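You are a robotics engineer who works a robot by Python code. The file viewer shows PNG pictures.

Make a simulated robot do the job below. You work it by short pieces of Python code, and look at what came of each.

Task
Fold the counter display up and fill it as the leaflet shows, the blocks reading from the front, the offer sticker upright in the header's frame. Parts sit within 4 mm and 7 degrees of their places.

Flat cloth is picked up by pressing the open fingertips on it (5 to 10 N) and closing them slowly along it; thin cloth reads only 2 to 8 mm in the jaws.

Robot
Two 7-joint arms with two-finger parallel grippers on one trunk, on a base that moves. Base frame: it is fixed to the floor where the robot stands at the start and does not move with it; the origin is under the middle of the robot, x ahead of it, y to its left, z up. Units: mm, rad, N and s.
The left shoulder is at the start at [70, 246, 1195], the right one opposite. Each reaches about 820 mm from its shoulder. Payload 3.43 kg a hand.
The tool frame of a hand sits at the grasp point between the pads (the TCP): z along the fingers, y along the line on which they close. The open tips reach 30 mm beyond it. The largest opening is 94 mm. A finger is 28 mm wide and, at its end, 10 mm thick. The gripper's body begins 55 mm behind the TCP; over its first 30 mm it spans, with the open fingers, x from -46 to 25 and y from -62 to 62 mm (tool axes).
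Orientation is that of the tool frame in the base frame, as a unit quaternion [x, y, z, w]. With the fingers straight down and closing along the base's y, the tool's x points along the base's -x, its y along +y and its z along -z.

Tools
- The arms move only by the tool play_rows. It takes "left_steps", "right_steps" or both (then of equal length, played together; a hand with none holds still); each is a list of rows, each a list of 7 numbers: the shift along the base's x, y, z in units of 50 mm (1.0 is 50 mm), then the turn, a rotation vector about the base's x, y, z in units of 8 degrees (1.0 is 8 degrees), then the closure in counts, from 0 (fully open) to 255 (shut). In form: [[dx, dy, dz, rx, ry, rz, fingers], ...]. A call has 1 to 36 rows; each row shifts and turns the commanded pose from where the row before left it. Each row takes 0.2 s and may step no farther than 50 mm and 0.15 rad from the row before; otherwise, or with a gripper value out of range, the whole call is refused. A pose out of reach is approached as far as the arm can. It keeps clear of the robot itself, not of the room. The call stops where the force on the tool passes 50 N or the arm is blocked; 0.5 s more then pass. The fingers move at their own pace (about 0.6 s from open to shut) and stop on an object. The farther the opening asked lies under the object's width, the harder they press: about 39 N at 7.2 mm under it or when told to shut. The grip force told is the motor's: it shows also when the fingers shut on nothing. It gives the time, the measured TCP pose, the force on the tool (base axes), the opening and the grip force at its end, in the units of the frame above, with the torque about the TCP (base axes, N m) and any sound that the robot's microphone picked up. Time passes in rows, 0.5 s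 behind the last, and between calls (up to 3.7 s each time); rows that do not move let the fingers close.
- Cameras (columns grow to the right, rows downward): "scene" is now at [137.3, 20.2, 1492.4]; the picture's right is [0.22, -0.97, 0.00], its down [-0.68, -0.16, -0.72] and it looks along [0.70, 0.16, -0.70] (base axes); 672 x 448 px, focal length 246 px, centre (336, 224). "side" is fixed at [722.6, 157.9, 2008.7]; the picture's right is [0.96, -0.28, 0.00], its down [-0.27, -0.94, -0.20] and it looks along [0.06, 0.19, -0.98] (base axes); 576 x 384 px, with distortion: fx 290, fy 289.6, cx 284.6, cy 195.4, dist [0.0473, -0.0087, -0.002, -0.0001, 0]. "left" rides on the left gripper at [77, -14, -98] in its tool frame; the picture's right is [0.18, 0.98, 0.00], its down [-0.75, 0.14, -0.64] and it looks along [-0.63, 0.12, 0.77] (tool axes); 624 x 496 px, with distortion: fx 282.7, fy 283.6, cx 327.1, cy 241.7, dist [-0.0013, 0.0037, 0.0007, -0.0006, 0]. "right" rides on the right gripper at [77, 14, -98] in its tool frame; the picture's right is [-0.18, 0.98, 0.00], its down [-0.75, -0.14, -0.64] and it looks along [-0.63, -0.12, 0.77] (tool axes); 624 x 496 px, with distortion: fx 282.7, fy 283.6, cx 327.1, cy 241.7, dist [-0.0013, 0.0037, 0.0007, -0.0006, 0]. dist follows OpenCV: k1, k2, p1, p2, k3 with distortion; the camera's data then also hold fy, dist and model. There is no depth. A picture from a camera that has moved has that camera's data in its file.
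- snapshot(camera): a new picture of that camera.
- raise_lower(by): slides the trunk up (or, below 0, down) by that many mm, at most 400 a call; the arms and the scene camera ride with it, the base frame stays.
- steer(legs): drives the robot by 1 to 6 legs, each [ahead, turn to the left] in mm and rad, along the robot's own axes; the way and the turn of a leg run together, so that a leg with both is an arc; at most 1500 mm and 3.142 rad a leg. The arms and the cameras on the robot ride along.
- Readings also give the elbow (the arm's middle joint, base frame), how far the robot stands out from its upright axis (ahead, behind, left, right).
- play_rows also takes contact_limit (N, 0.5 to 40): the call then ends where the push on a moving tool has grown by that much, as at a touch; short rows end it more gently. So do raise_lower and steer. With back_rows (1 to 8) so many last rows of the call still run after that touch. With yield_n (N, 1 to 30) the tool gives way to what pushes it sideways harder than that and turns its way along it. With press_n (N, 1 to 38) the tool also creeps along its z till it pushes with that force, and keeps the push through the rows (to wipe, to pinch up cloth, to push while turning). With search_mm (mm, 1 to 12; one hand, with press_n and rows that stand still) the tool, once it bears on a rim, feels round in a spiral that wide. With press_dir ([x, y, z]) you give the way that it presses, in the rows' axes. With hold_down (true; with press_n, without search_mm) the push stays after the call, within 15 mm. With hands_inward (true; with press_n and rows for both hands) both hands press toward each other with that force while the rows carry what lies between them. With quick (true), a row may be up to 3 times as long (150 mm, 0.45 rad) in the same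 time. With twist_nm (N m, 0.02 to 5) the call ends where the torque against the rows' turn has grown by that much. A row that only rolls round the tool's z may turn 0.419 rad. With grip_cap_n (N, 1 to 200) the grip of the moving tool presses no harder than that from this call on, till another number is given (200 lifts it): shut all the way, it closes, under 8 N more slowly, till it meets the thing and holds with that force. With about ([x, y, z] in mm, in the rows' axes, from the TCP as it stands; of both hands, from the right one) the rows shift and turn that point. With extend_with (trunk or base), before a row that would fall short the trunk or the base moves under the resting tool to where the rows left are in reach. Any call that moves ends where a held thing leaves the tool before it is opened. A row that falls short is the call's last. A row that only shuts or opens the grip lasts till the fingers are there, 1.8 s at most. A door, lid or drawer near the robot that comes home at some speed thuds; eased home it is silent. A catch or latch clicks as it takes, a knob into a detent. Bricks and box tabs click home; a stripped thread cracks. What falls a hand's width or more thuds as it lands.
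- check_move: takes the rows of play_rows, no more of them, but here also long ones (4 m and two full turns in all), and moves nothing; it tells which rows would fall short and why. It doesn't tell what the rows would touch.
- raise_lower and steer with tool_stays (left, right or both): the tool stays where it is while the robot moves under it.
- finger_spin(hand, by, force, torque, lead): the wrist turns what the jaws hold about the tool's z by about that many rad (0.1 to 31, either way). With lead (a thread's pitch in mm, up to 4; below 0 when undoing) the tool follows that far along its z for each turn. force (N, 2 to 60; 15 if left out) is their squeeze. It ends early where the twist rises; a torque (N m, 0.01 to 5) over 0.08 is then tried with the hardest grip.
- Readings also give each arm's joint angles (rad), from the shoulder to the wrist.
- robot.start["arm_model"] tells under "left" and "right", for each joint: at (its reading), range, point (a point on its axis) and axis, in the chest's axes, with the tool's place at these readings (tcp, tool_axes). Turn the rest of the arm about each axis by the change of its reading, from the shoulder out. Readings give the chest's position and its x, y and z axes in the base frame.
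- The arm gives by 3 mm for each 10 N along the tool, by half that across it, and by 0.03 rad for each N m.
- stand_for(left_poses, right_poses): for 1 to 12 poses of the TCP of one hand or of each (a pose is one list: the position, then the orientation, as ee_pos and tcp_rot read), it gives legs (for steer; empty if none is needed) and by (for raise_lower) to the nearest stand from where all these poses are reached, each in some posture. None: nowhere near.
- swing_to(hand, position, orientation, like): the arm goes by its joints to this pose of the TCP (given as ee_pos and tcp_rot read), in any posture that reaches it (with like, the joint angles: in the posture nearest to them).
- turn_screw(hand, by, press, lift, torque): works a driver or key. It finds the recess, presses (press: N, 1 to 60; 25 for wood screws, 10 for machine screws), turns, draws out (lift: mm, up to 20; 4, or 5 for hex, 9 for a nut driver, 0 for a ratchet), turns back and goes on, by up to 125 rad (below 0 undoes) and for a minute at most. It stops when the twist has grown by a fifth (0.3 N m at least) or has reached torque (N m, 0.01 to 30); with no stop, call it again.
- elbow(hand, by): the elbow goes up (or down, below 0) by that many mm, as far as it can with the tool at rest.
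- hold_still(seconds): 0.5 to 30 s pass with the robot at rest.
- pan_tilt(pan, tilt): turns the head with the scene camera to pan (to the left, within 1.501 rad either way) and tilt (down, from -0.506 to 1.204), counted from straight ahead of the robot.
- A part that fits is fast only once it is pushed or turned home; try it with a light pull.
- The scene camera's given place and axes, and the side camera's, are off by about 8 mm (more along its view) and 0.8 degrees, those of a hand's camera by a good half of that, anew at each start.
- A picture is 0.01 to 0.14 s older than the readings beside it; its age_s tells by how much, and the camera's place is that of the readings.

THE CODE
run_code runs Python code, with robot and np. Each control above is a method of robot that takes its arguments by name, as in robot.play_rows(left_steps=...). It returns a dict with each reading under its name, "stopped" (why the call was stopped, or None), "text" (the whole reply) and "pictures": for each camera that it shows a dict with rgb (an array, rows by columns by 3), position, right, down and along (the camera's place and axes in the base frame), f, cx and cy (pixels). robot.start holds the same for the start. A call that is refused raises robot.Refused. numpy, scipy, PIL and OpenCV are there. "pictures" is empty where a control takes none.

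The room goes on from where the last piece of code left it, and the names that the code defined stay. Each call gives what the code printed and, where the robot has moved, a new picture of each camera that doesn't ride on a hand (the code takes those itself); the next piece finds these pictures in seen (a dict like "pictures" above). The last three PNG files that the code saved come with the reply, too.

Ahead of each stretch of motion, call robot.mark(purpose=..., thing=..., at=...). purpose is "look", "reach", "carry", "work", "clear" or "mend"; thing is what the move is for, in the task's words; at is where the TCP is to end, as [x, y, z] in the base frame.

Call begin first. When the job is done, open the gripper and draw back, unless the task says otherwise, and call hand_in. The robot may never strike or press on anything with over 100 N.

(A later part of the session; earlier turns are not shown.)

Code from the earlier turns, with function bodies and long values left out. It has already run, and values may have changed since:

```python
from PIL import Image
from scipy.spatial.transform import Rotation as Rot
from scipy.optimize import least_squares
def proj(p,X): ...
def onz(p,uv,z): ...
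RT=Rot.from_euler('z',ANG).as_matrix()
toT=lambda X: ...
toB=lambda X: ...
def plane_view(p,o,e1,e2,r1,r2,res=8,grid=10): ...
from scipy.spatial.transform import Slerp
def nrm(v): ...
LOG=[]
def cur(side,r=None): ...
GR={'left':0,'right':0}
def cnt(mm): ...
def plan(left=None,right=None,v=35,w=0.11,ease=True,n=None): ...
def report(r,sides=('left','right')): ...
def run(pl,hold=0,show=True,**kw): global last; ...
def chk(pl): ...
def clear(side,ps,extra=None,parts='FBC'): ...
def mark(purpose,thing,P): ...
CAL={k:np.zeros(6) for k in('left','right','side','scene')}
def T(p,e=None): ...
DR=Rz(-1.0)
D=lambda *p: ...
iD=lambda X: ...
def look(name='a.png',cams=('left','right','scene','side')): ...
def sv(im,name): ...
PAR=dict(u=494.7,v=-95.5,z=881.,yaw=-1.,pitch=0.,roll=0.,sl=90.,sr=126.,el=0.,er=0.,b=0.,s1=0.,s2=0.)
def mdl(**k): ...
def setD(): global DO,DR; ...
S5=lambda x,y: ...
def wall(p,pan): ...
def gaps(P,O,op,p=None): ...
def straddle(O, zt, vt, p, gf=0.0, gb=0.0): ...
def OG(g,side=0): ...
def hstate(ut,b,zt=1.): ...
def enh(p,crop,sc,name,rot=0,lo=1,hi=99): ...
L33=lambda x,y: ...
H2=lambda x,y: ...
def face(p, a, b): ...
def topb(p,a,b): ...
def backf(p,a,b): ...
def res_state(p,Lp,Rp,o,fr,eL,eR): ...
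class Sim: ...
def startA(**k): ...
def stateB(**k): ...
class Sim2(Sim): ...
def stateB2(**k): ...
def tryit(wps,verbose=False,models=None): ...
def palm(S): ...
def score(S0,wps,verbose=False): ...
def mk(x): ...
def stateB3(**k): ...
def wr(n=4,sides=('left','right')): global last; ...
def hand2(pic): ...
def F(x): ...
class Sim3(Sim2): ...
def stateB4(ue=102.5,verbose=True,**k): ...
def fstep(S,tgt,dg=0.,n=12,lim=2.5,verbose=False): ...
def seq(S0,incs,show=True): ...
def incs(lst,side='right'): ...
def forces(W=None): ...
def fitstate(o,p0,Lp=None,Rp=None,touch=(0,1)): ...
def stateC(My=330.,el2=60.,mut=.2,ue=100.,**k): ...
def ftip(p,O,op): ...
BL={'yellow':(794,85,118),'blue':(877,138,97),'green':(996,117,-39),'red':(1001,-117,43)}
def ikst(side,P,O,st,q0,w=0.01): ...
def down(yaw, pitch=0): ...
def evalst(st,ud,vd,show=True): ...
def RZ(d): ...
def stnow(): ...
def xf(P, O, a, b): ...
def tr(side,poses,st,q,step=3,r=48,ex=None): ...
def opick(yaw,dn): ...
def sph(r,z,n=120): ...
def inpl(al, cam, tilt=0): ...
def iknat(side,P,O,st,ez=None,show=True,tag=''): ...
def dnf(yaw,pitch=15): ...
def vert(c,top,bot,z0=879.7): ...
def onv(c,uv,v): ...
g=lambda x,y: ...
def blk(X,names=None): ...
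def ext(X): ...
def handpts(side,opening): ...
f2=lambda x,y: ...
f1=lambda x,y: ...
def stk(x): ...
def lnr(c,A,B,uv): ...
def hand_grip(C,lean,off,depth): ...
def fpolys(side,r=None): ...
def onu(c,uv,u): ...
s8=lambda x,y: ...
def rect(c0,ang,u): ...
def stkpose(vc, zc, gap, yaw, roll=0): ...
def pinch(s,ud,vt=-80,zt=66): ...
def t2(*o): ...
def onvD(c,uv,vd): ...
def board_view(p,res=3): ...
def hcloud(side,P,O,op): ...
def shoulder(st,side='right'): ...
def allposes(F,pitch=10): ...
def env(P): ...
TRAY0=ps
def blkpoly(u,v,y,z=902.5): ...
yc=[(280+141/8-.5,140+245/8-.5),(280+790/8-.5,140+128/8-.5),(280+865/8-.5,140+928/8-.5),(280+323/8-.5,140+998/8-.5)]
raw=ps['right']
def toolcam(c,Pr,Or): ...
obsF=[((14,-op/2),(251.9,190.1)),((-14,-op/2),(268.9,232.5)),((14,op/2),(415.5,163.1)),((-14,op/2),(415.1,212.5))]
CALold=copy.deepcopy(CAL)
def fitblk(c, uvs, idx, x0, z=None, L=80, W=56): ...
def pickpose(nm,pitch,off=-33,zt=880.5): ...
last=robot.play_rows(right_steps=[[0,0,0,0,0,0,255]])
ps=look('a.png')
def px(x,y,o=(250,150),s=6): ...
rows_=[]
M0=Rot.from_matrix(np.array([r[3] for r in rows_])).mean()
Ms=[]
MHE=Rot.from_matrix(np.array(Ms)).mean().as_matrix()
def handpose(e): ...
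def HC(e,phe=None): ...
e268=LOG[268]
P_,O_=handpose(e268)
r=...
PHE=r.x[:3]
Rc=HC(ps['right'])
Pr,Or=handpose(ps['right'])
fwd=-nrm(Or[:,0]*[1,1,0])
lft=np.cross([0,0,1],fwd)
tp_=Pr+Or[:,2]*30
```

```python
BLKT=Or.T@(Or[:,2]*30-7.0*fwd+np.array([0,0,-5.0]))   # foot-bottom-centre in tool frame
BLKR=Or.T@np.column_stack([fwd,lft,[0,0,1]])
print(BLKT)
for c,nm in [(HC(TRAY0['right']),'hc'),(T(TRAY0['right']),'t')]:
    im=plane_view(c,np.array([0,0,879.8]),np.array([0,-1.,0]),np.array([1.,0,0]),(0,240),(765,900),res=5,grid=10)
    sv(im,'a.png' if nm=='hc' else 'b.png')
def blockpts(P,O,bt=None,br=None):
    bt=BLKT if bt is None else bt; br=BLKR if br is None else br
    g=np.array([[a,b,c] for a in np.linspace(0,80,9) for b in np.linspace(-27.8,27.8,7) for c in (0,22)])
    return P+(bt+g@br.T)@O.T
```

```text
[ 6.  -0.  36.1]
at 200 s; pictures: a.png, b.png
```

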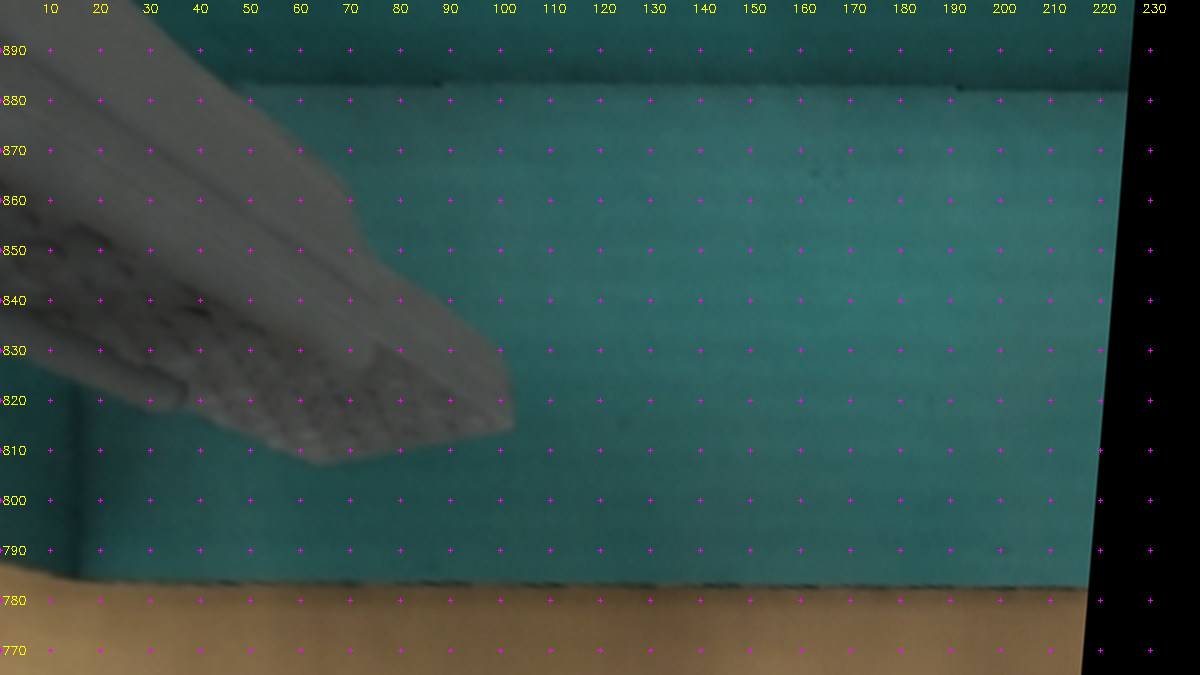

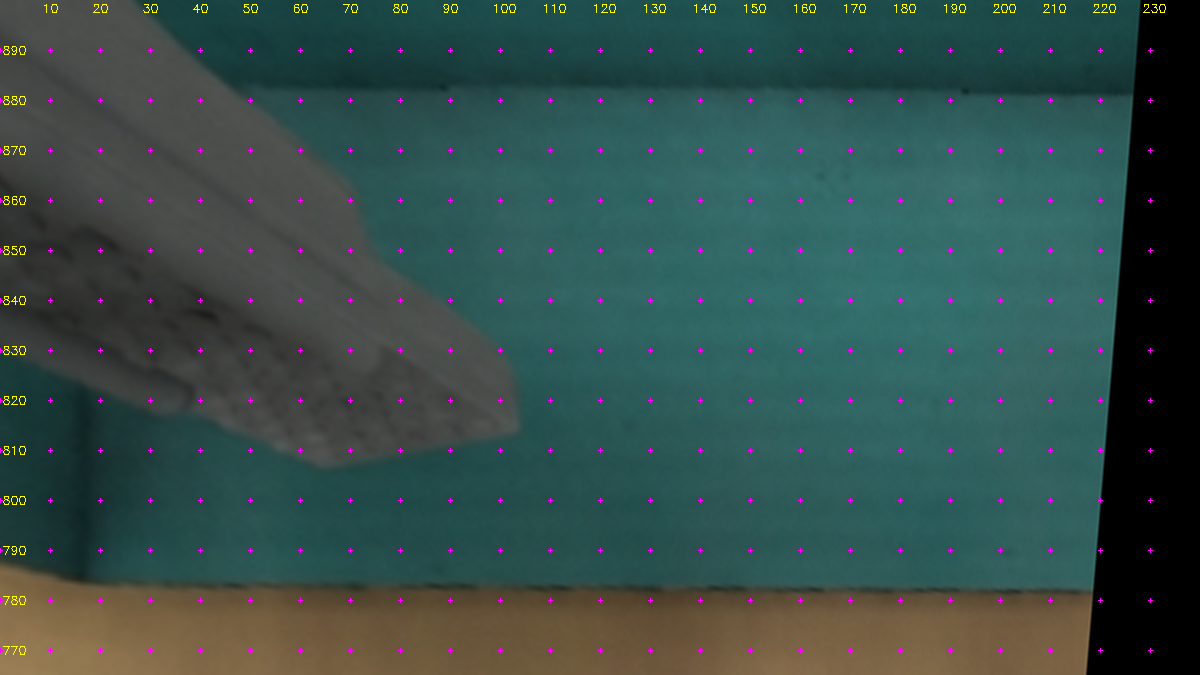

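```python
PAR.update(u=783,v=-140.6,yaw=-0.35,z=877.5); setD(); M_=mdl()
FZ=2.5
def putpose(uf,vd,dz=0,bt=None,br=None):
    bt=BLKT if bt is None else bt; br=BLKR if br is None else br
    O=DR@br.T; return D(uf,vd,FZ+dz)-O@bt,O
BLs=dict(BL); BL.pop('yellow')
Pv,Ov=putpose(-31,-90.3+7,13)
Pr,Or=cur('right')
S_=Slerp([0,1],Rot.from_matrix([Or,Ov]))
Rw=[(Pr+np.array([-5,-4,38]),S_(0.04).as_matrix(),255),(np.array([782,-15,985.]),S_(0.35).as_matrix(),255),(np.array([764,-140,978.]),S_(0.8).as_matrix(),255),(Pv+np.array([0,12,22]),Ov,255),(Pv,Ov,255)]
pl=plan(right=Rw,w=0.125)
def blkclear(poses):
    out={}
    for i,w in enumerate(poses):
        pts=blockpts(w[0],w[1]); d=dict(ext(pts)); d.update(env(pts))
        for k,v in d.items():
            if k!='table' and np.min(v)<45 and (k not in out or np.min(v)<out[k][0]): out[k]=(round(float(np.min(v)),1),i)
    print('block clearance',out)
for w in pl['right']: print(w[0].round(0),round(np.degrees(np.arctan2(-w[1][1,0],-w[1][0,0]))))
chk(pl); clear('right',pl['right'],ext); blkclear(pl['right'])
q=tr('right',pl['right'],stnow(),np.array(last['right_joint angles']),r=45,step=5)
```

```text
[805.  64. 912.] 118
[804.  63. 927.] 117
[799.  59. 952.] 112
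[795.  47. 965.] 105
[792.  34. 973.] 98
[788.  19. 979.] 91
[785.   3. 983.] 84
[782. -13. 985.] 77
[779. -29. 985.] 70
[776. -44. 985.] 63
[773. -59. 984.] 57
[770. -75. 983.] 50
[768. -91. 982.] 43
[ 766. -107.  981.] 36
[ 764. -125.  979.] 29
[ 764. -144.  977.] 22
[ 764. -162.  974.] 15
[ 764. -180.  968.] 8
[ 764. -202.  957.] 1
[ 764. -219.  938.] 0
[ 764. -224.  928.] 0
20 rows: every row is in reach
right clearance {('F', 'table'): (0.7, 0), ('F', 'blocks'): (36.7, 0), ('F', 'display'): (19.7, 20), ('B', 'board'): (40.4, 2), ('B', 'blocks'): (51.1, 0), ('C', 'display'): (52.7, 0), ('B', 'display'): (54.8, 20)}
block clearance {'blocks': (25.8, 0), 'foot': (38.8, 0), 'display': (10.6, 20)}
   0 [1.95, 0.61, 0.85, 2.0, -1.15, -1.38, 0.0] e0 m0.51 d388 elbow [ 779. -192. 1275.] wrist [ 790.   93. 1099.]
   5 [2.23, 0.75, 0.77, 2.16, -0.9, -1.48, 0.37] e0 m0.36 d349 elbow [ 747. -244. 1321.] wrist [ 788.   52. 1166.]
   10 [2.49, 1.02, 0.49, 2.3, -0.87, -1.52, 0.8] e0 m0.22 d313 elbow [ 702. -322. 1314.] wrist [ 792.  -32. 1171.]
   15 [2.63, 1.78, 0.44, 2.36, -0.85, -2.23, 1.5] e0 m0.15 d296 elbow [ 608. -411. 1145.] wrist [ 795. -132. 1165.]
   20 [2.42, 2.18, 0.66, 2.28, -0.99, -2.39, 1.6] e0 m0.23 d317 elbow [ 518. -406. 1071.] wrist [ 797. -225. 1115.]
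   links {'board': (49, 2)} max dq 0.41
at 200 s; pictures: scene, side
```

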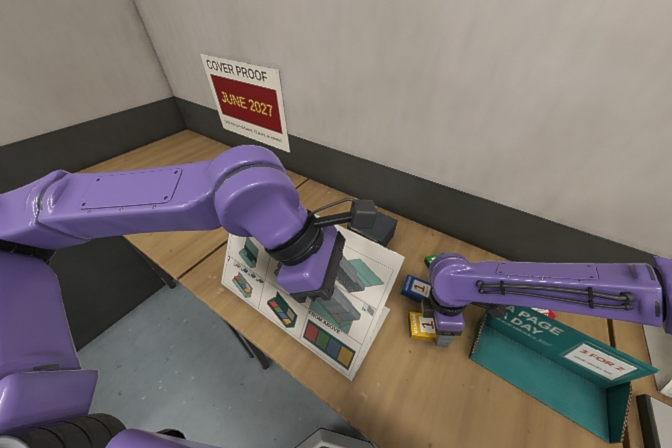

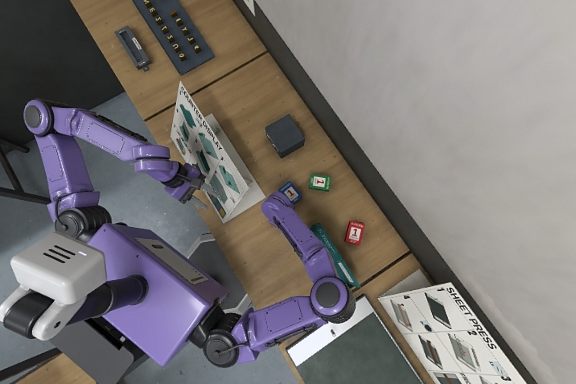

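```python
mark('carry','yellow block',putpose(-29,-90.3)[0])
run(pl)
ps=look('a.png')
Rc=HC(ps['right']); Pr,Or=handpose(ps['right'])
Image.fromarray(ps['right']['rgb'][::-1,::-1]).resize((1248,992),Image.BICUBIC).save('b.png')
sv(plane_view(Rc,D(0,0,FZ),-DR[:,1],DR[:,0],(-100,160),(-50,130),res=5,grid=10),'c.png')
print('foot',iD(Pr+Or@BLKT),last['right_elbow'])
```

```text
t 204.5 stopped: None
  left TCP [ 622.3  221.4 1163.4] tip [ 628.4  206.7 1138. ] z [0.203, -0.489, -0.848] x [0.319, -0.786, 0.53] F [0.6 1.2 0.3] M [-0.0, -0.01, -0.04] open 35.4 gf 0.0 q [1.87, 0.98, 1.74, 2.36, 1.67, 1.4, -0.54]
  right TCP [ 761.9 -223.9  929.4] tip [ 756.6 -224.1  899.9] z [-0.175, -0.004, -0.984] x [-0.984, 0.007, 0.175] F [-0.7 -1.4 -1.3] M [-0.0, 0.02, -0.03] open 55.1 gf 39.1 q [2.44, 2.2, 0.65, 2.29, -0.96, -2.46, 1.65]
  >> right joints allow a turn about the tool's z of: [1.571, -4.887]
foot [-32.9 -83.7  17.4] [603.4, -251.6, 1061.5]
at 205 s; pictures: scene, side, b.png, c.png
```

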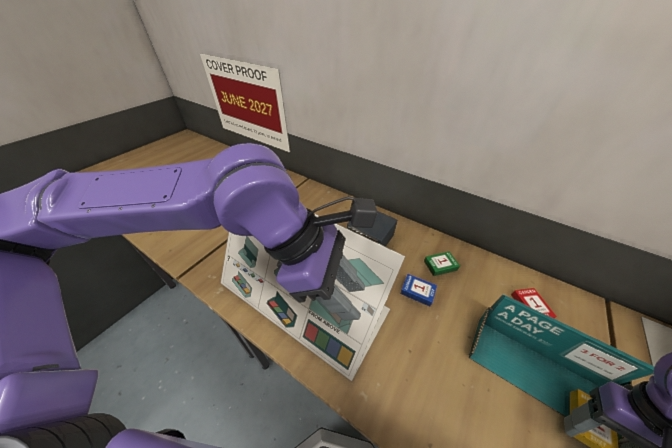

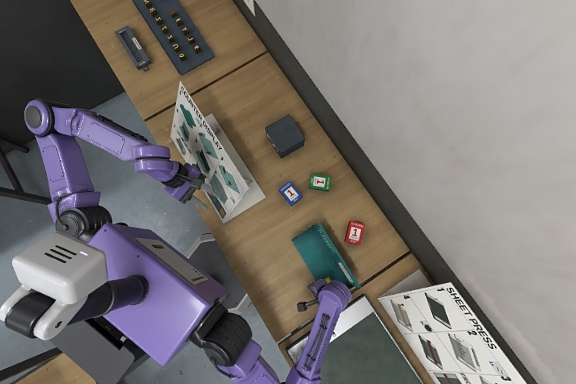

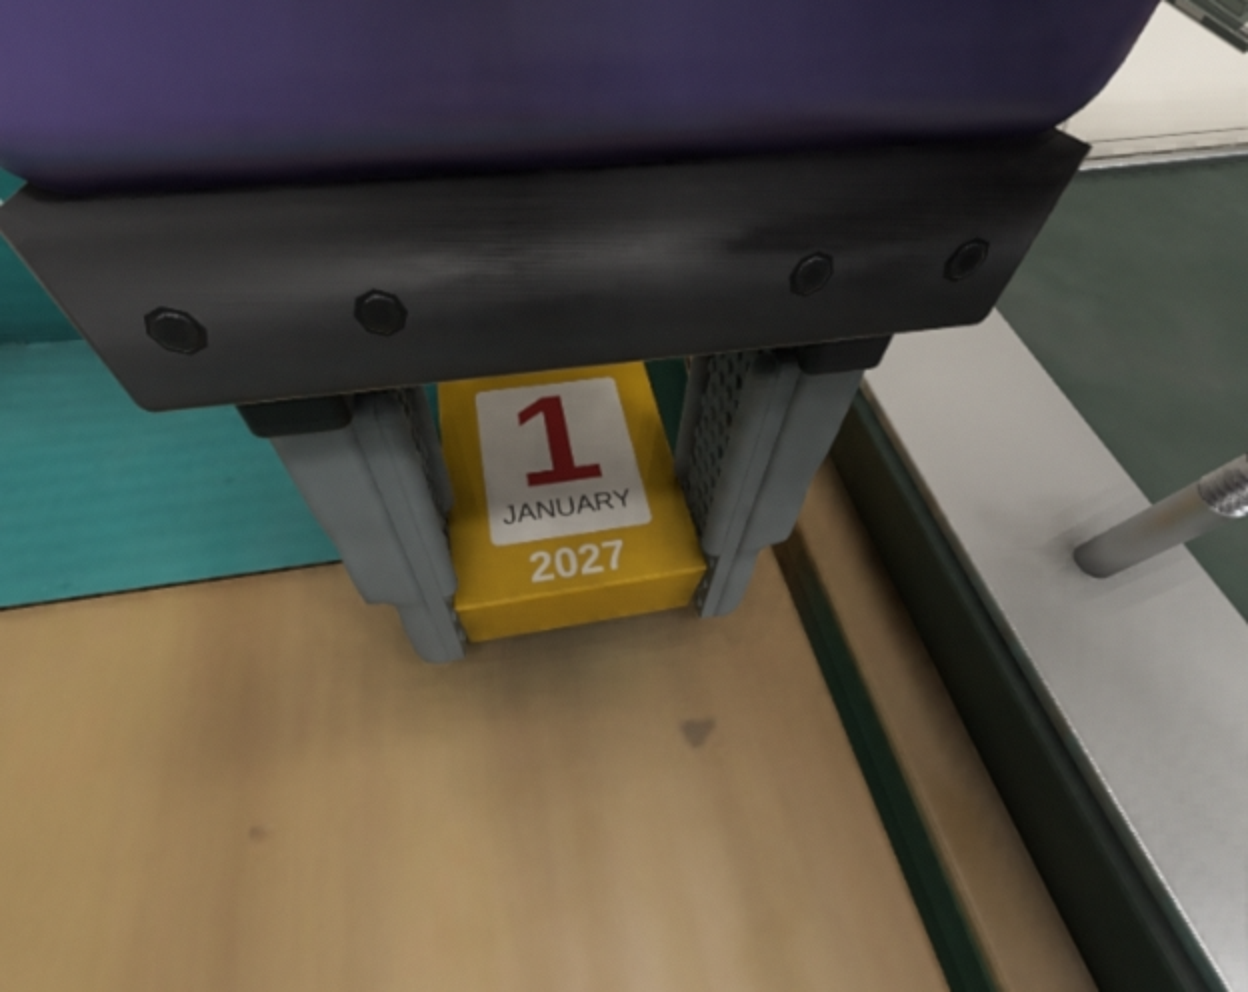

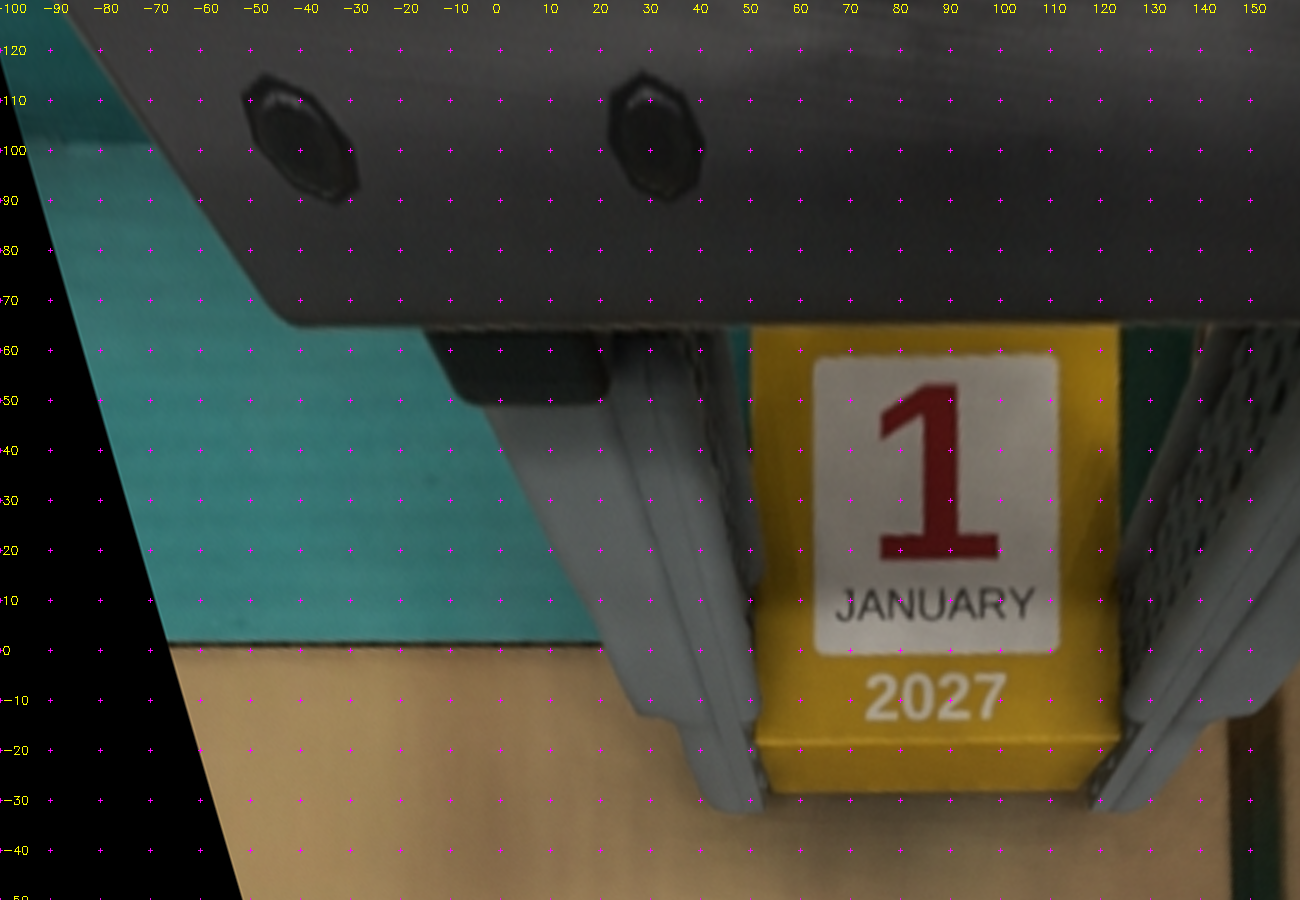

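```python
YH=ps
def shiftD(du,dv):
    o=D(du,dv,0); PAR.update(u=o[0],v=o[1]); setD()
shiftD(1.9,-1.4); M_=mdl(); print(PAR)
VD={'red':90.8,'green':30.3,'blue':-30.3,'yellow':-90.8}
Pt,Ot=putpose(-28.5,VD['yellow'],0.0)
Pr,Or=cur('right'); print(iD(Pr+Or@BLKT), np.degrees(Rot.from_matrix(Ot@Or.T).as_rotvec()))
pl=plan(right=[(Pr+(Pt-Pr)*np.array([0.9,0.9,0.5]),Ot,255),(Pt,Ot,255)],n=5)
mark('carry','yellow block',Pt)
run(pl,hold=2)
ps=look('a.png')
Rc=HC(ps['right']); Pr,Or=handpose(ps['right'])
sv(plane_view(Rc,D(0,0,FZ),-DR[:,1],DR[:,0],(-100,160),(-50,130),res=5,grid=10),'c.png')
print('foot',iD(Pr+Or@BLKT))
```

```text
{'u': np.float64(784.8914124901111), 'v': np.float64(-142.01158024647975), 'z': 877.5, 'yaw': -0.35, 'pitch': 0, 'roll': 0, 'sl': 89.0, 'sr': 90.5, 'el': 92.93, 'er': 91.72, 'b': 89.6, 's1': 89, 's2': 91.4}
[-34.8 -82.3  17.4] [ 0.4 -0.  -0. ]
t 206.1 stopped: None
  left TCP [ 621.9  221.4 1162.3] tip [ 628.   206.7 1136.9] z [0.203, -0.489, -0.848] x [0.319, -0.786, 0.53] F [-0.1  0.7  0.2] M [-0.01, -0.02, 0.03] open 35.4 gf 0.0 q [1.87, 0.98, 1.73, 2.37, 1.67, 1.4, -0.54]
  right TCP [ 768.4 -233.1  914.6] tip [ 763.5 -232.9  885. ] z [-0.166, 0.007, -0.986] x [-0.986, 0.006, 0.166] F [ 0.  -0.7  7.8] M [-0.12, -0.11, -0.03] open 55.1 gf 38.6 q [2.44, 2.21, 0.64, 2.25, -1.05, -2.37, 1.53]
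  >> left_mean force: [-0.41, 0.23, -0.12]
  >> right_mean force: [-0.58, -0.08, 6.35]
  >> right joints allow a turn about the tool's z of: [1.571, -4.712]
foot [-27.8 -91.    2.5]
at 206 s; pictures: scene, side, c.png
```

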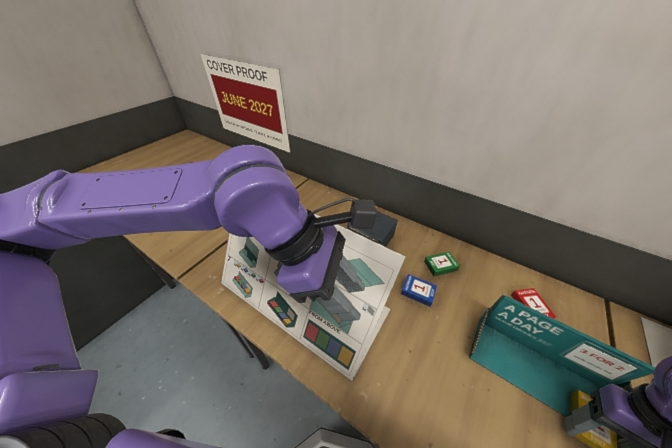

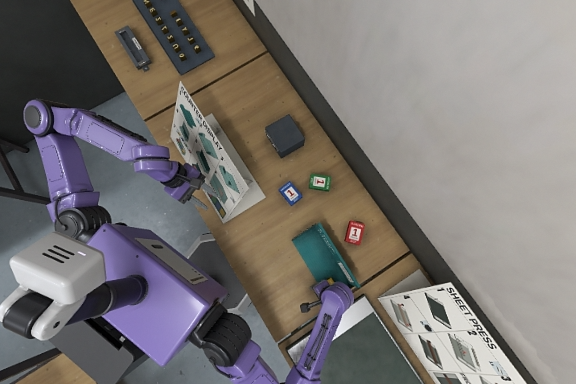

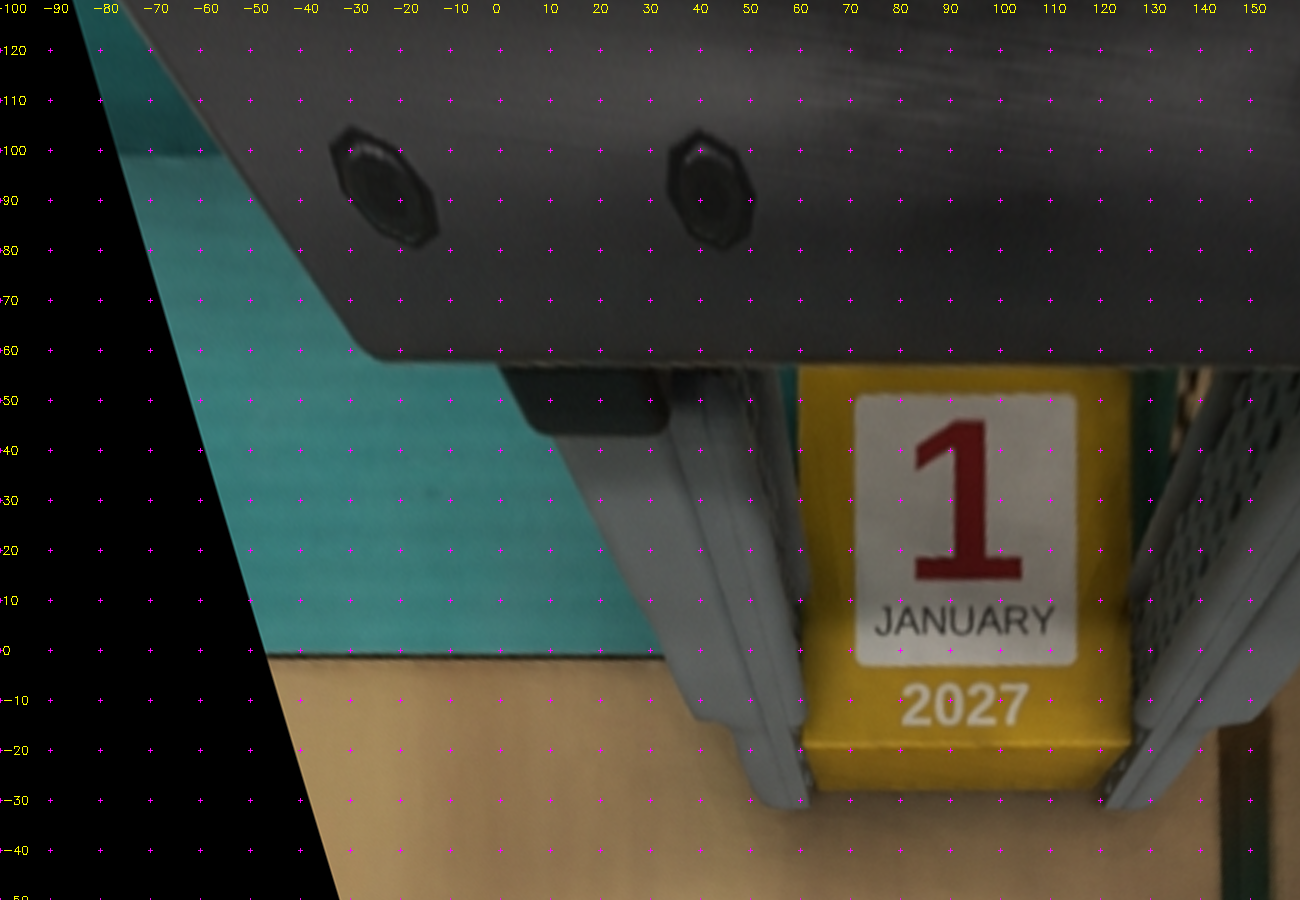

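```python
mark('carry','yellow block',Pt)
last=robot.play_rows(right_steps=[[0,0,0,0,0,0,cnt(66)]]); GR['right']=cnt(66); report(last,('right',))
ps=look('a.png')
Rc=HC(ps['right']); Pr,Or=handpose(ps['right'])
FZ=4.0
sv(plane_view(Rc,D(0,0,FZ),-DR[:,1],DR[:,0],(-100,160),(-50,130),res=5,grid=10),'c.png')
print('tip',iD(Pr+Or[:,2]*30), 'cam',iD(Rc['position']))
```

```text
t 207.5 stopped: None
  right TCP [ 769.9 -232.2  915.7] tip [ 765.  -232.1  886.1] z [-0.166, 0.005, -0.986] x [-0.986, 0.006, 0.166] F [-0.5 -0.2 -0.5] M [0.02, 0.0, 0.01] open 66.1 gf 0.1 q [2.43, 2.21, 0.64, 2.25, -1.05, -2.37, 1.53]
  >> left_mean force: [-0.21, 0.18, 0.15]
  >> right_mean force: [-0.02, 0.32, 0.41]
  >> right joints allow a turn about the tool's z of: [1.571, -4.712]
tip [-19.4 -90.2   8.6] cam [-71.6 -79.5 139.3]
at 208 s; pictures: scene, side, c.png
```

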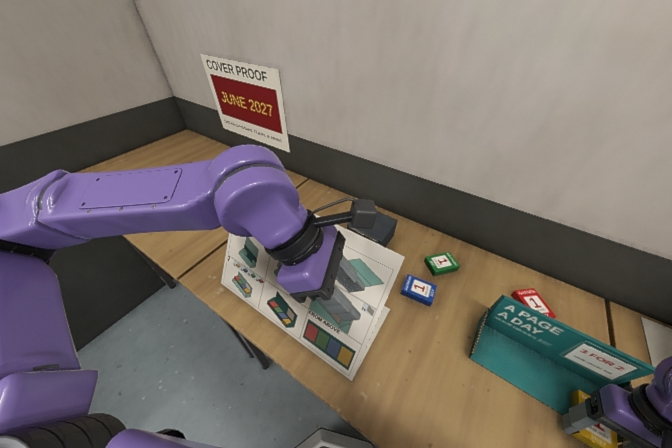

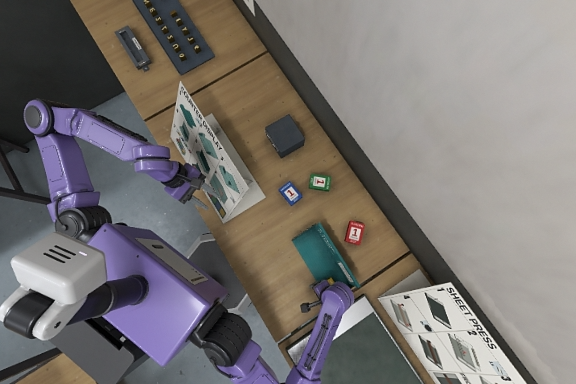

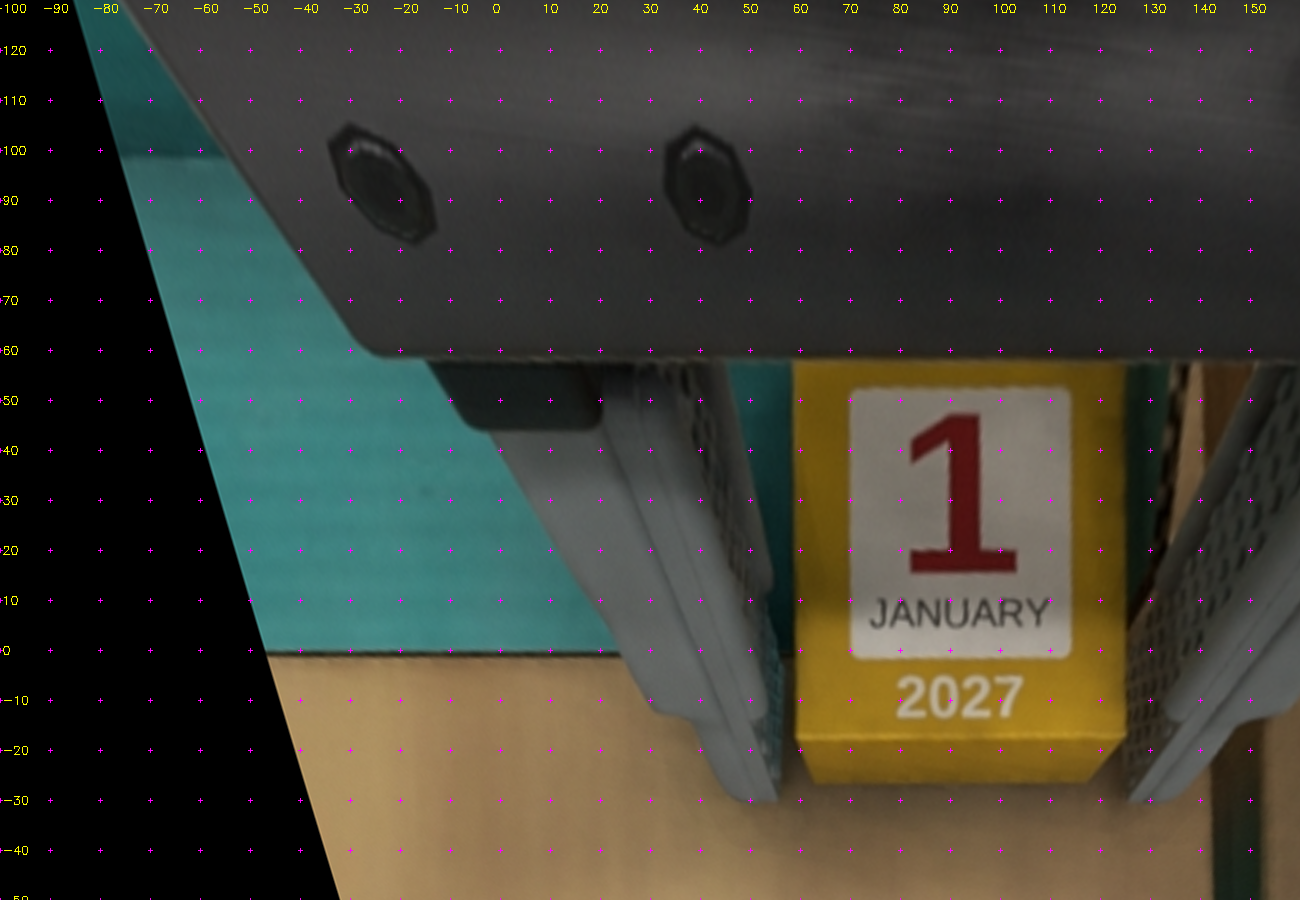

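```python
def pushrows(net,back=33,op0=66,op1=20,dv=0.0):
    rows=[]
    def row(du,g,dv_=0): 
        d=toB(DR@np.array([du,dv_,0]))/50; rows.append([d[0],d[1],d[2],0,0,0,g])
    for f in np.array([8,14,9,2])/33: row(-back*f,cnt(op0))
    row(0,cnt(op1))
    tot=back+net
    for i,f in enumerate(np.array([5,9,9,9,8,5,3])/48): row(tot*f,cnt(op1),dv if i==0 else 0)
    return rows
rows=pushrows(15.3)
print(robot.check_move(right_steps=rows)['text'][:200])
mark('work','yellow block',Pr+DR[:,0]*15.3)
last=robot.play_rows(right_steps=rows); GR['right']=cnt(20); report(last,('right',))
ps=look('a.png')
Rc=HC(ps['right']); Pr,Or=handpose(ps['right'])
FZ=2.8
sv(plane_view(Rc,D(0,0,FZ),-DR[:,1],DR[:,0],(-100,160),(-50,130),res=5,grid=10),'c.png')
Image.fromarray(ps['right']['rgb'][::-1,::-1]).resize((1248,992),Image.BICUBIC).save('b.png')
print('tip',iD(Pr+Or[:,2]*30), 'cam',iD(Rc['position']))
```

```text
every row is in reach
t 211.1 stopped: None
  right TCP [ 785.1 -231.9  914.2] tip [ 779.9 -231.6  884.7] z [-0.174, 0.01, -0.985] x [-0.985, 0.004, 0.174] F [-0.  -0.1  0.6] M [-0.01, 0.01, 0.05] open 19.8 gf 0.0 q [2.42, 2.12, 0.63, 2.19, -1.06, -2.26, 1.47]
  >> right joints allow a turn about the tool's z of: [1.571, -4.712]
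tip [ -4.5 -89.7   7.2] cam [-55.7 -79.8 138.3]
at 211 s; pictures: scene, side, c.png, b.png
```

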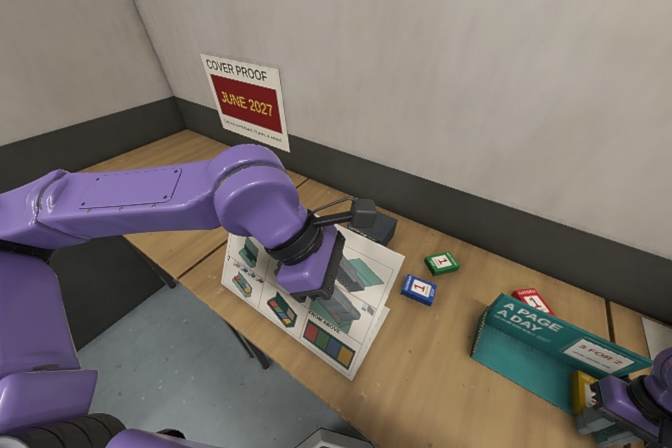

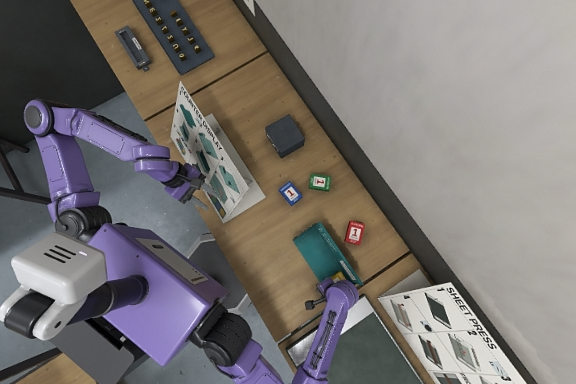

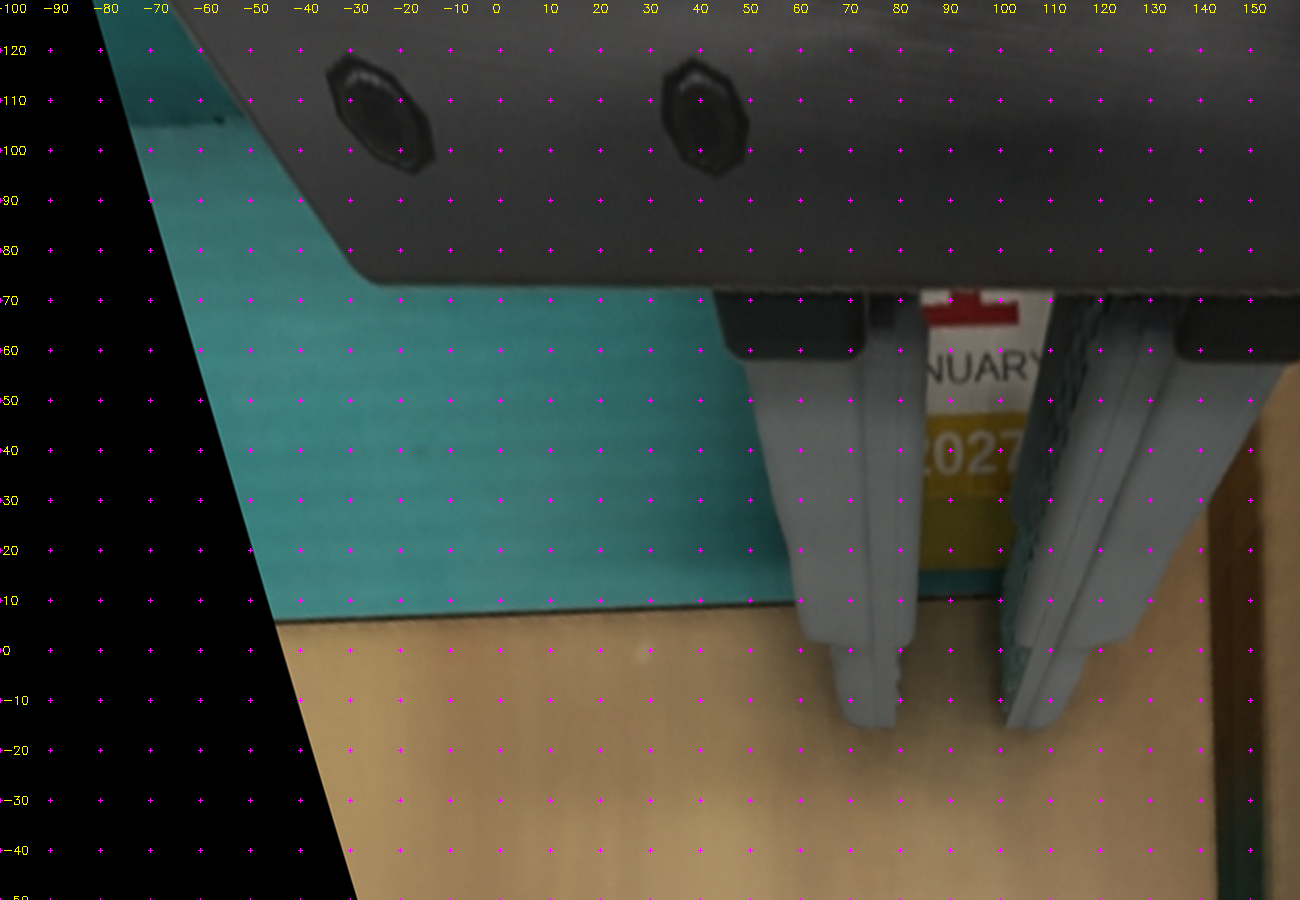

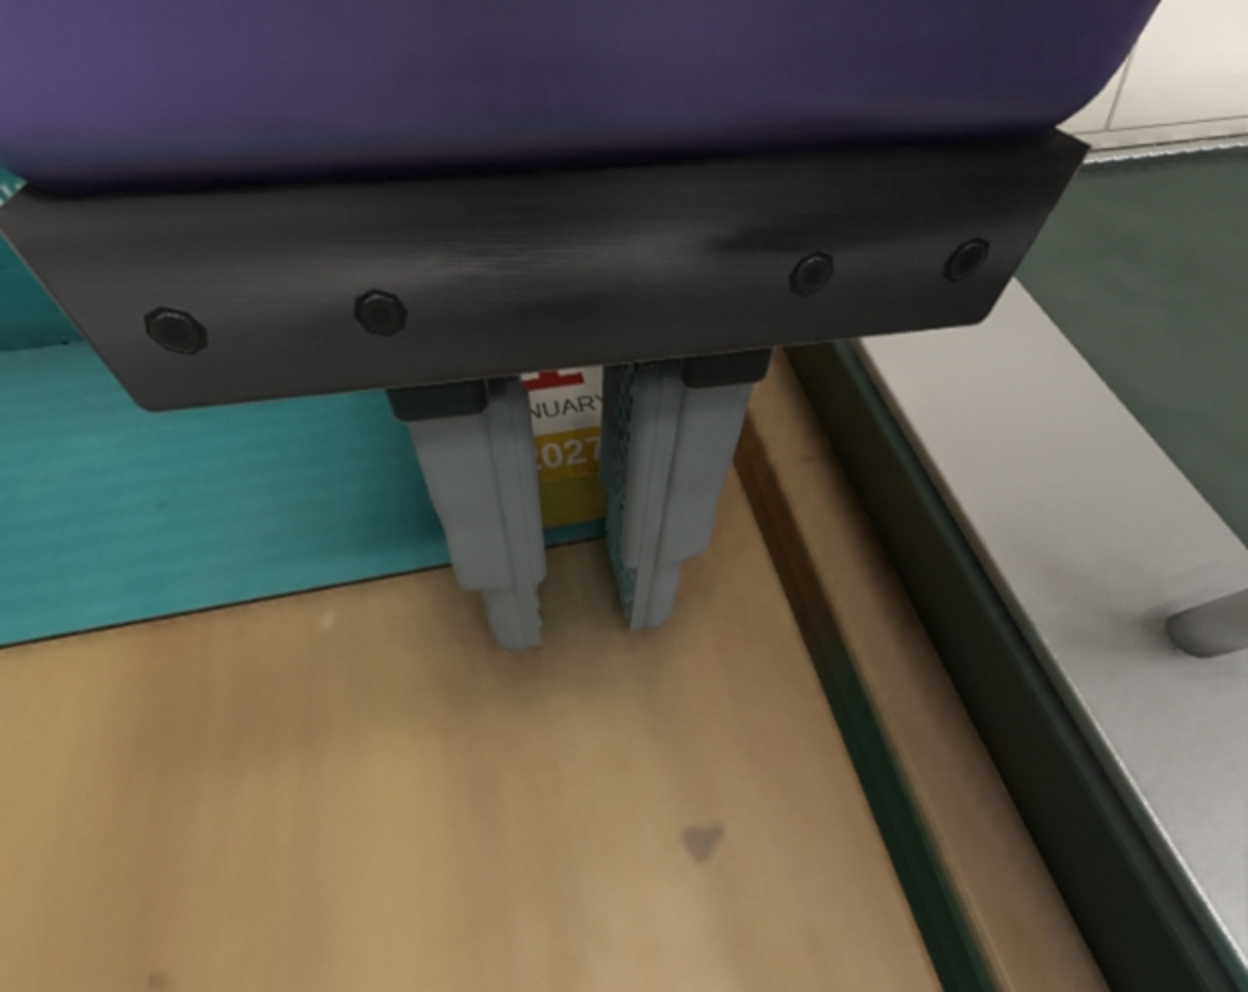

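```python
YP=ps
# tray from picture: edge (x=-45,u=6.3),(x=100,u=11.2); floor mark (v_D 14.5,u_D 32) seen at (x=-16,u=39.5)
dyaw=np.degrees(np.arctan2(11.2-6.3,145)); mk_=D(39.5,16,0)
PAR['yaw']+=dyaw; setD(); o=mk_-DR@np.array([32,14.5,0]); PAR.update(u=o[0],v=o[1]); setD(); M_=mdl(); print(PAR)
Pr,Or=cur('right'); print('tip',iD(Pr+Or[:,2]*30))
Ot=DR@down(0,-10)
tp_=iD(Pr+Or[:,2]*30)
Pt=D(tp_[0]+10.5,-90.8,tp_[2]+5)-Ot[:,2]*30
Pm=D(tp_[0]+1.5,-90.8,tp_[2]+5)-Ot[:,2]*30
pl=plan(right=[(Pm,Ot,cnt(20)),(Pt,Ot,cnt(20))],n=5)
print([iD(w[0]+w[1][:,2]*30).round(1).tolist() for w in pl['right']])
mark('work','yellow block',Pt)
run(pl)
ps=look('a.png')
Rc=HC(ps['right']); Pr,Or=handpose(ps['right'])
sv(plane_view(Rc,D(0,0,FZ),-DR[:,1],DR[:,0],(-100,160),(-50,130),res=5,grid=10),'c.png')
print('tip',iD(Pr+Or[:,2]*30), 'cam',iD(Rc['position']))
```

```text
{'u': np.float64(792.901850974871), 'v': np.float64(-141.6329960219675), 'z': 877.5, 'yaw': np.float64(1.5854656780697138), 'pitch': 0, 'roll': 0, 'sl': 89.0, 'sr': 90.5, 'el': 92.93, 'er': 91.72, 'b': 89.6, 's1': 89, 's2': 91.4}
tip [-15.5 -89.6   7.2]
[[-15.5, -89.6, 7.2], [-15.5, -89.9, 8.4], [-15.1, -90.4, 10.7], [-11.5, -90.9, 12.2], [-7.1, -90.8, 12.2], [-5.0, -90.8, 12.2]]
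t 212.4 stopped: None
  left TCP [ 623.2  222.  1162.3] tip [ 629.3  207.4 1136.9] z [0.203, -0.489, -0.848] x [0.319, -0.786, 0.53] F [-0.1  0.1  0.5] M [-0.03, -0.0, -0.04] open 35.4 gf 0.0 q [1.87, 0.99, 1.73, 2.37, 1.66, 1.39, -0.54]
  right TCP [ 793.9 -234.2  920.2] tip [ 788.7 -234.3  890.7] z [-0.173, -0.005, -0.985] x [-0.984, -0.027, 0.173] F [ 0.  -0.2  0.9] M [-0.04, 0.0, 0.01] open 19.8 gf 0.1 q [2.46, 2.08, 0.6, 2.16, -1.04, -2.28, 1.46]
  >> right joints allow a turn about the tool's z of: [1.571, -4.712]
tip [ -6.8 -92.5  13.2] cam [-58.  -81.4 144.2]
at 212 s; pictures: scene, side, c.png
```

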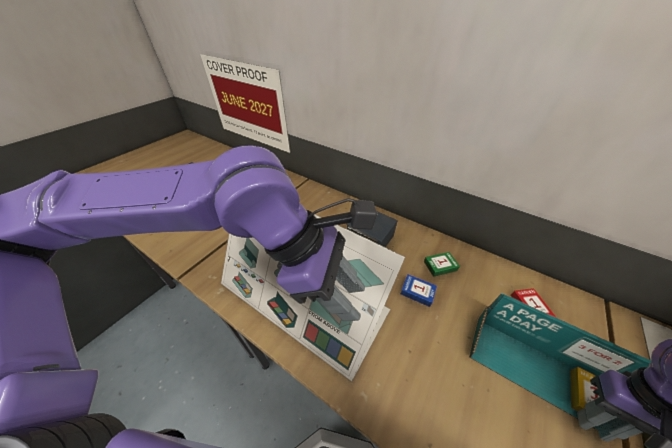

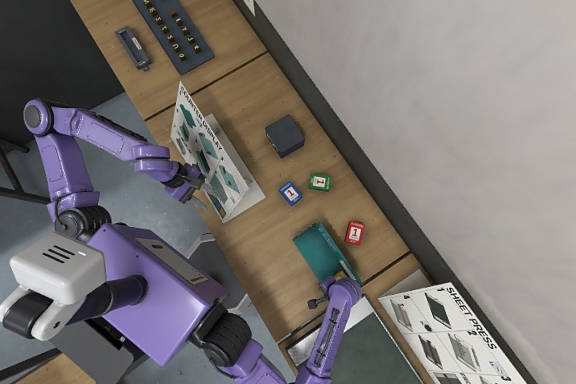

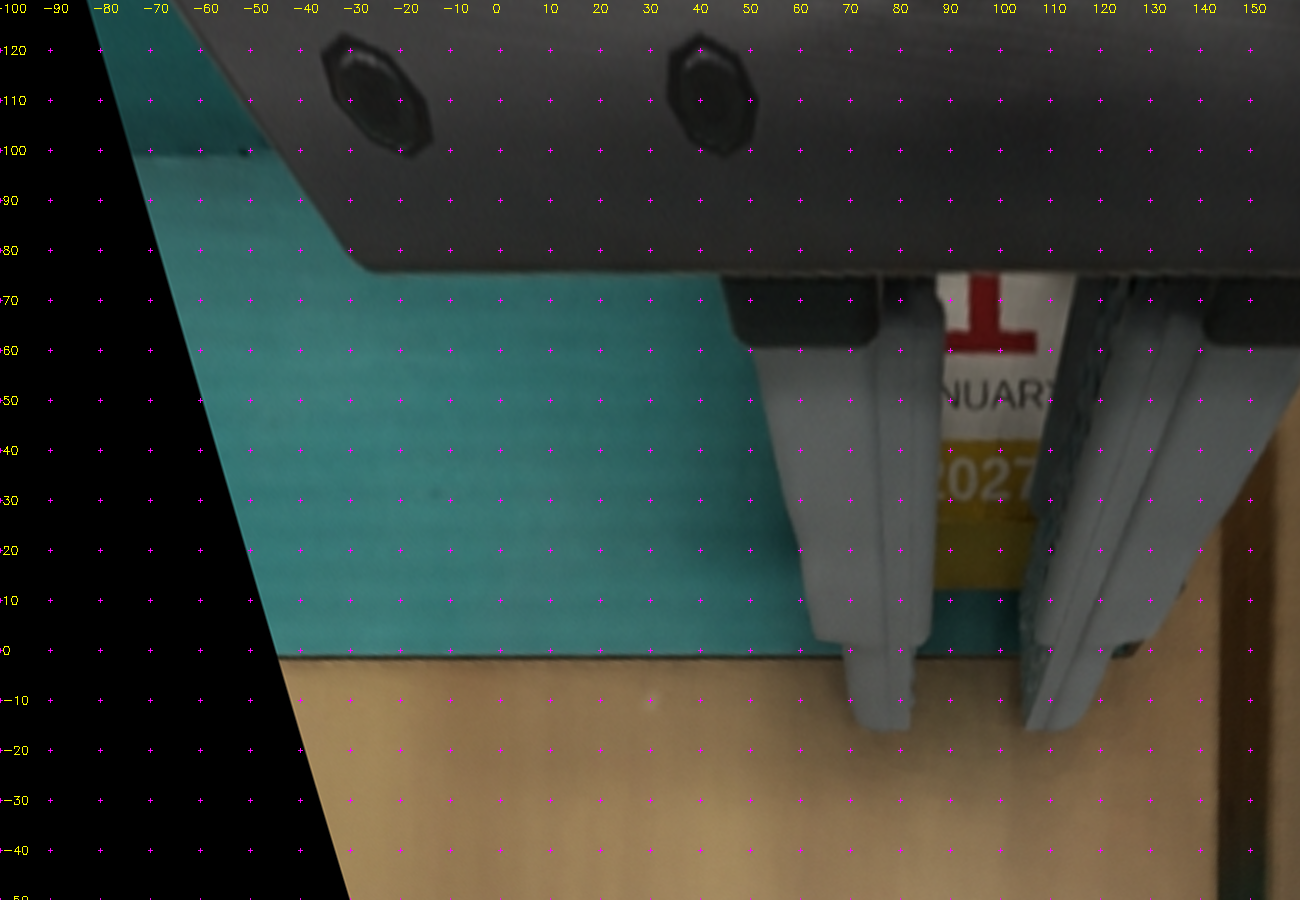

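```python
YF=ps
shiftD(-0.8,-1.0); M_=mdl()
BL.update(blue=(876.9,142.2,97.1),green=(998.5,118.5,-39.8),red=(1000.5,-113.5,43))
c_=D(52.7,-92.4,0); BL['yellow']=(c_[0],c_[1],PAR['yaw'])
Pp,Op=pickpose('green',0,-22,882.5)
Pr,Or=cur('right')
S_=Slerp([0,1],Rot.from_matrix([Or,Op]))
Rw=[(Pr+np.array([-9,4,26]),Or,cnt(20)),(np.array([795,-110,985.]),S_(0.2).as_matrix(),cnt(45)),(np.array([848,45,988.]),S_(0.6).as_matrix(),cnt(70)),(np.array([935,122,980.]),S_(0.93).as_matrix(),cnt(78)),(Pp+np.array([-2,0,38]),Op,cnt(78)),(Pp,Op,cnt(74))]
pl=plan(right=Rw,v=36)
for w in pl['right']: print(w[0].round(0),round(np.degrees(np.arctan2(-w[1][1,0],-w[1][0,0]))),round(w[2]))
chk(pl); clear('right',pl['right'][1:],ext)
q=tr('right',pl['right'],stnow(),np.array(last['right_joint angles']),r=45,step=4)
```

```text
[ 794. -234.  920.] 2 201
[ 788. -233.  935.] 2 201
[ 785. -218.  958.] 1 187
[ 788. -186.  972.] -1 169
[ 790. -153.  980.] -3 154
[ 794. -118.  985.] -6 137
[799. -84. 986.] -9 122
[808. -50. 987.] -12 108
[819. -17. 987.] -16 94
[832.  15. 988.] -19 80
[848.  46. 988.] -23 65
[869.  73. 987.] -28 58
[895.  97. 985.] -32 52
[923. 117. 982.] -36 46
[955. 128. 973.] -38 43
[980. 133. 951.] -40 43
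[981. 133. 925.] -40 51
[982. 133. 912.] -40 54
17 rows: every row is in reach
right clearance {('F', 'table'): (3.5, 16), ('F', 'press'): (55.9, 0), ('F', 'blocks'): (8.0, 16), ('F', 'display'): (11.6, 0), ('B', 'display'): (46.9, 0), ('B', 'blocks'): (54.5, 16)}
   0 [2.46, 2.08, 0.6, 2.16, -1.04, -2.28, 1.46] e0 m0.36 d349 elbow [ 543. -411. 1086.] wrist [ 827. -233. 1107.]
   4 [2.46, 1.73, 0.62, 2.27, -0.87, -2.08, 1.75] e0 m0.24 d320 elbow [ 608. -414. 1161.] wrist [ 819. -153. 1168.]
   8 [2.23, 1.04, 0.76, 2.11, -0.86, -1.48, 1.96] e0 m0.40 d361 elbow [ 722. -316. 1283.] wrist [ 838.  -20. 1176.]
   12 [2.05, 0.58, 0.88, 1.65, -0.75, -1.37, 2.16] e0 m0.84 d468 elbow [ 771. -188. 1300.] wrist [ 901.   96. 1175.]
   16 [1.78, 0.34, 0.9, 1.11, -0.71, -1.36, 2.06] e0 m0.74 d562 elbow [ 787. -111. 1239.] wrist [ 981.  133. 1115.]
   17 [1.75, 0.33, 0.9, 1.1, -0.72, -1.34, 2.05] e0 m0.73 d564 elbow [ 788. -109. 1232.] wrist [ 982.  133. 1103.]
   links {} max dq 0.21
at 212 s; pictures: scene, side
```

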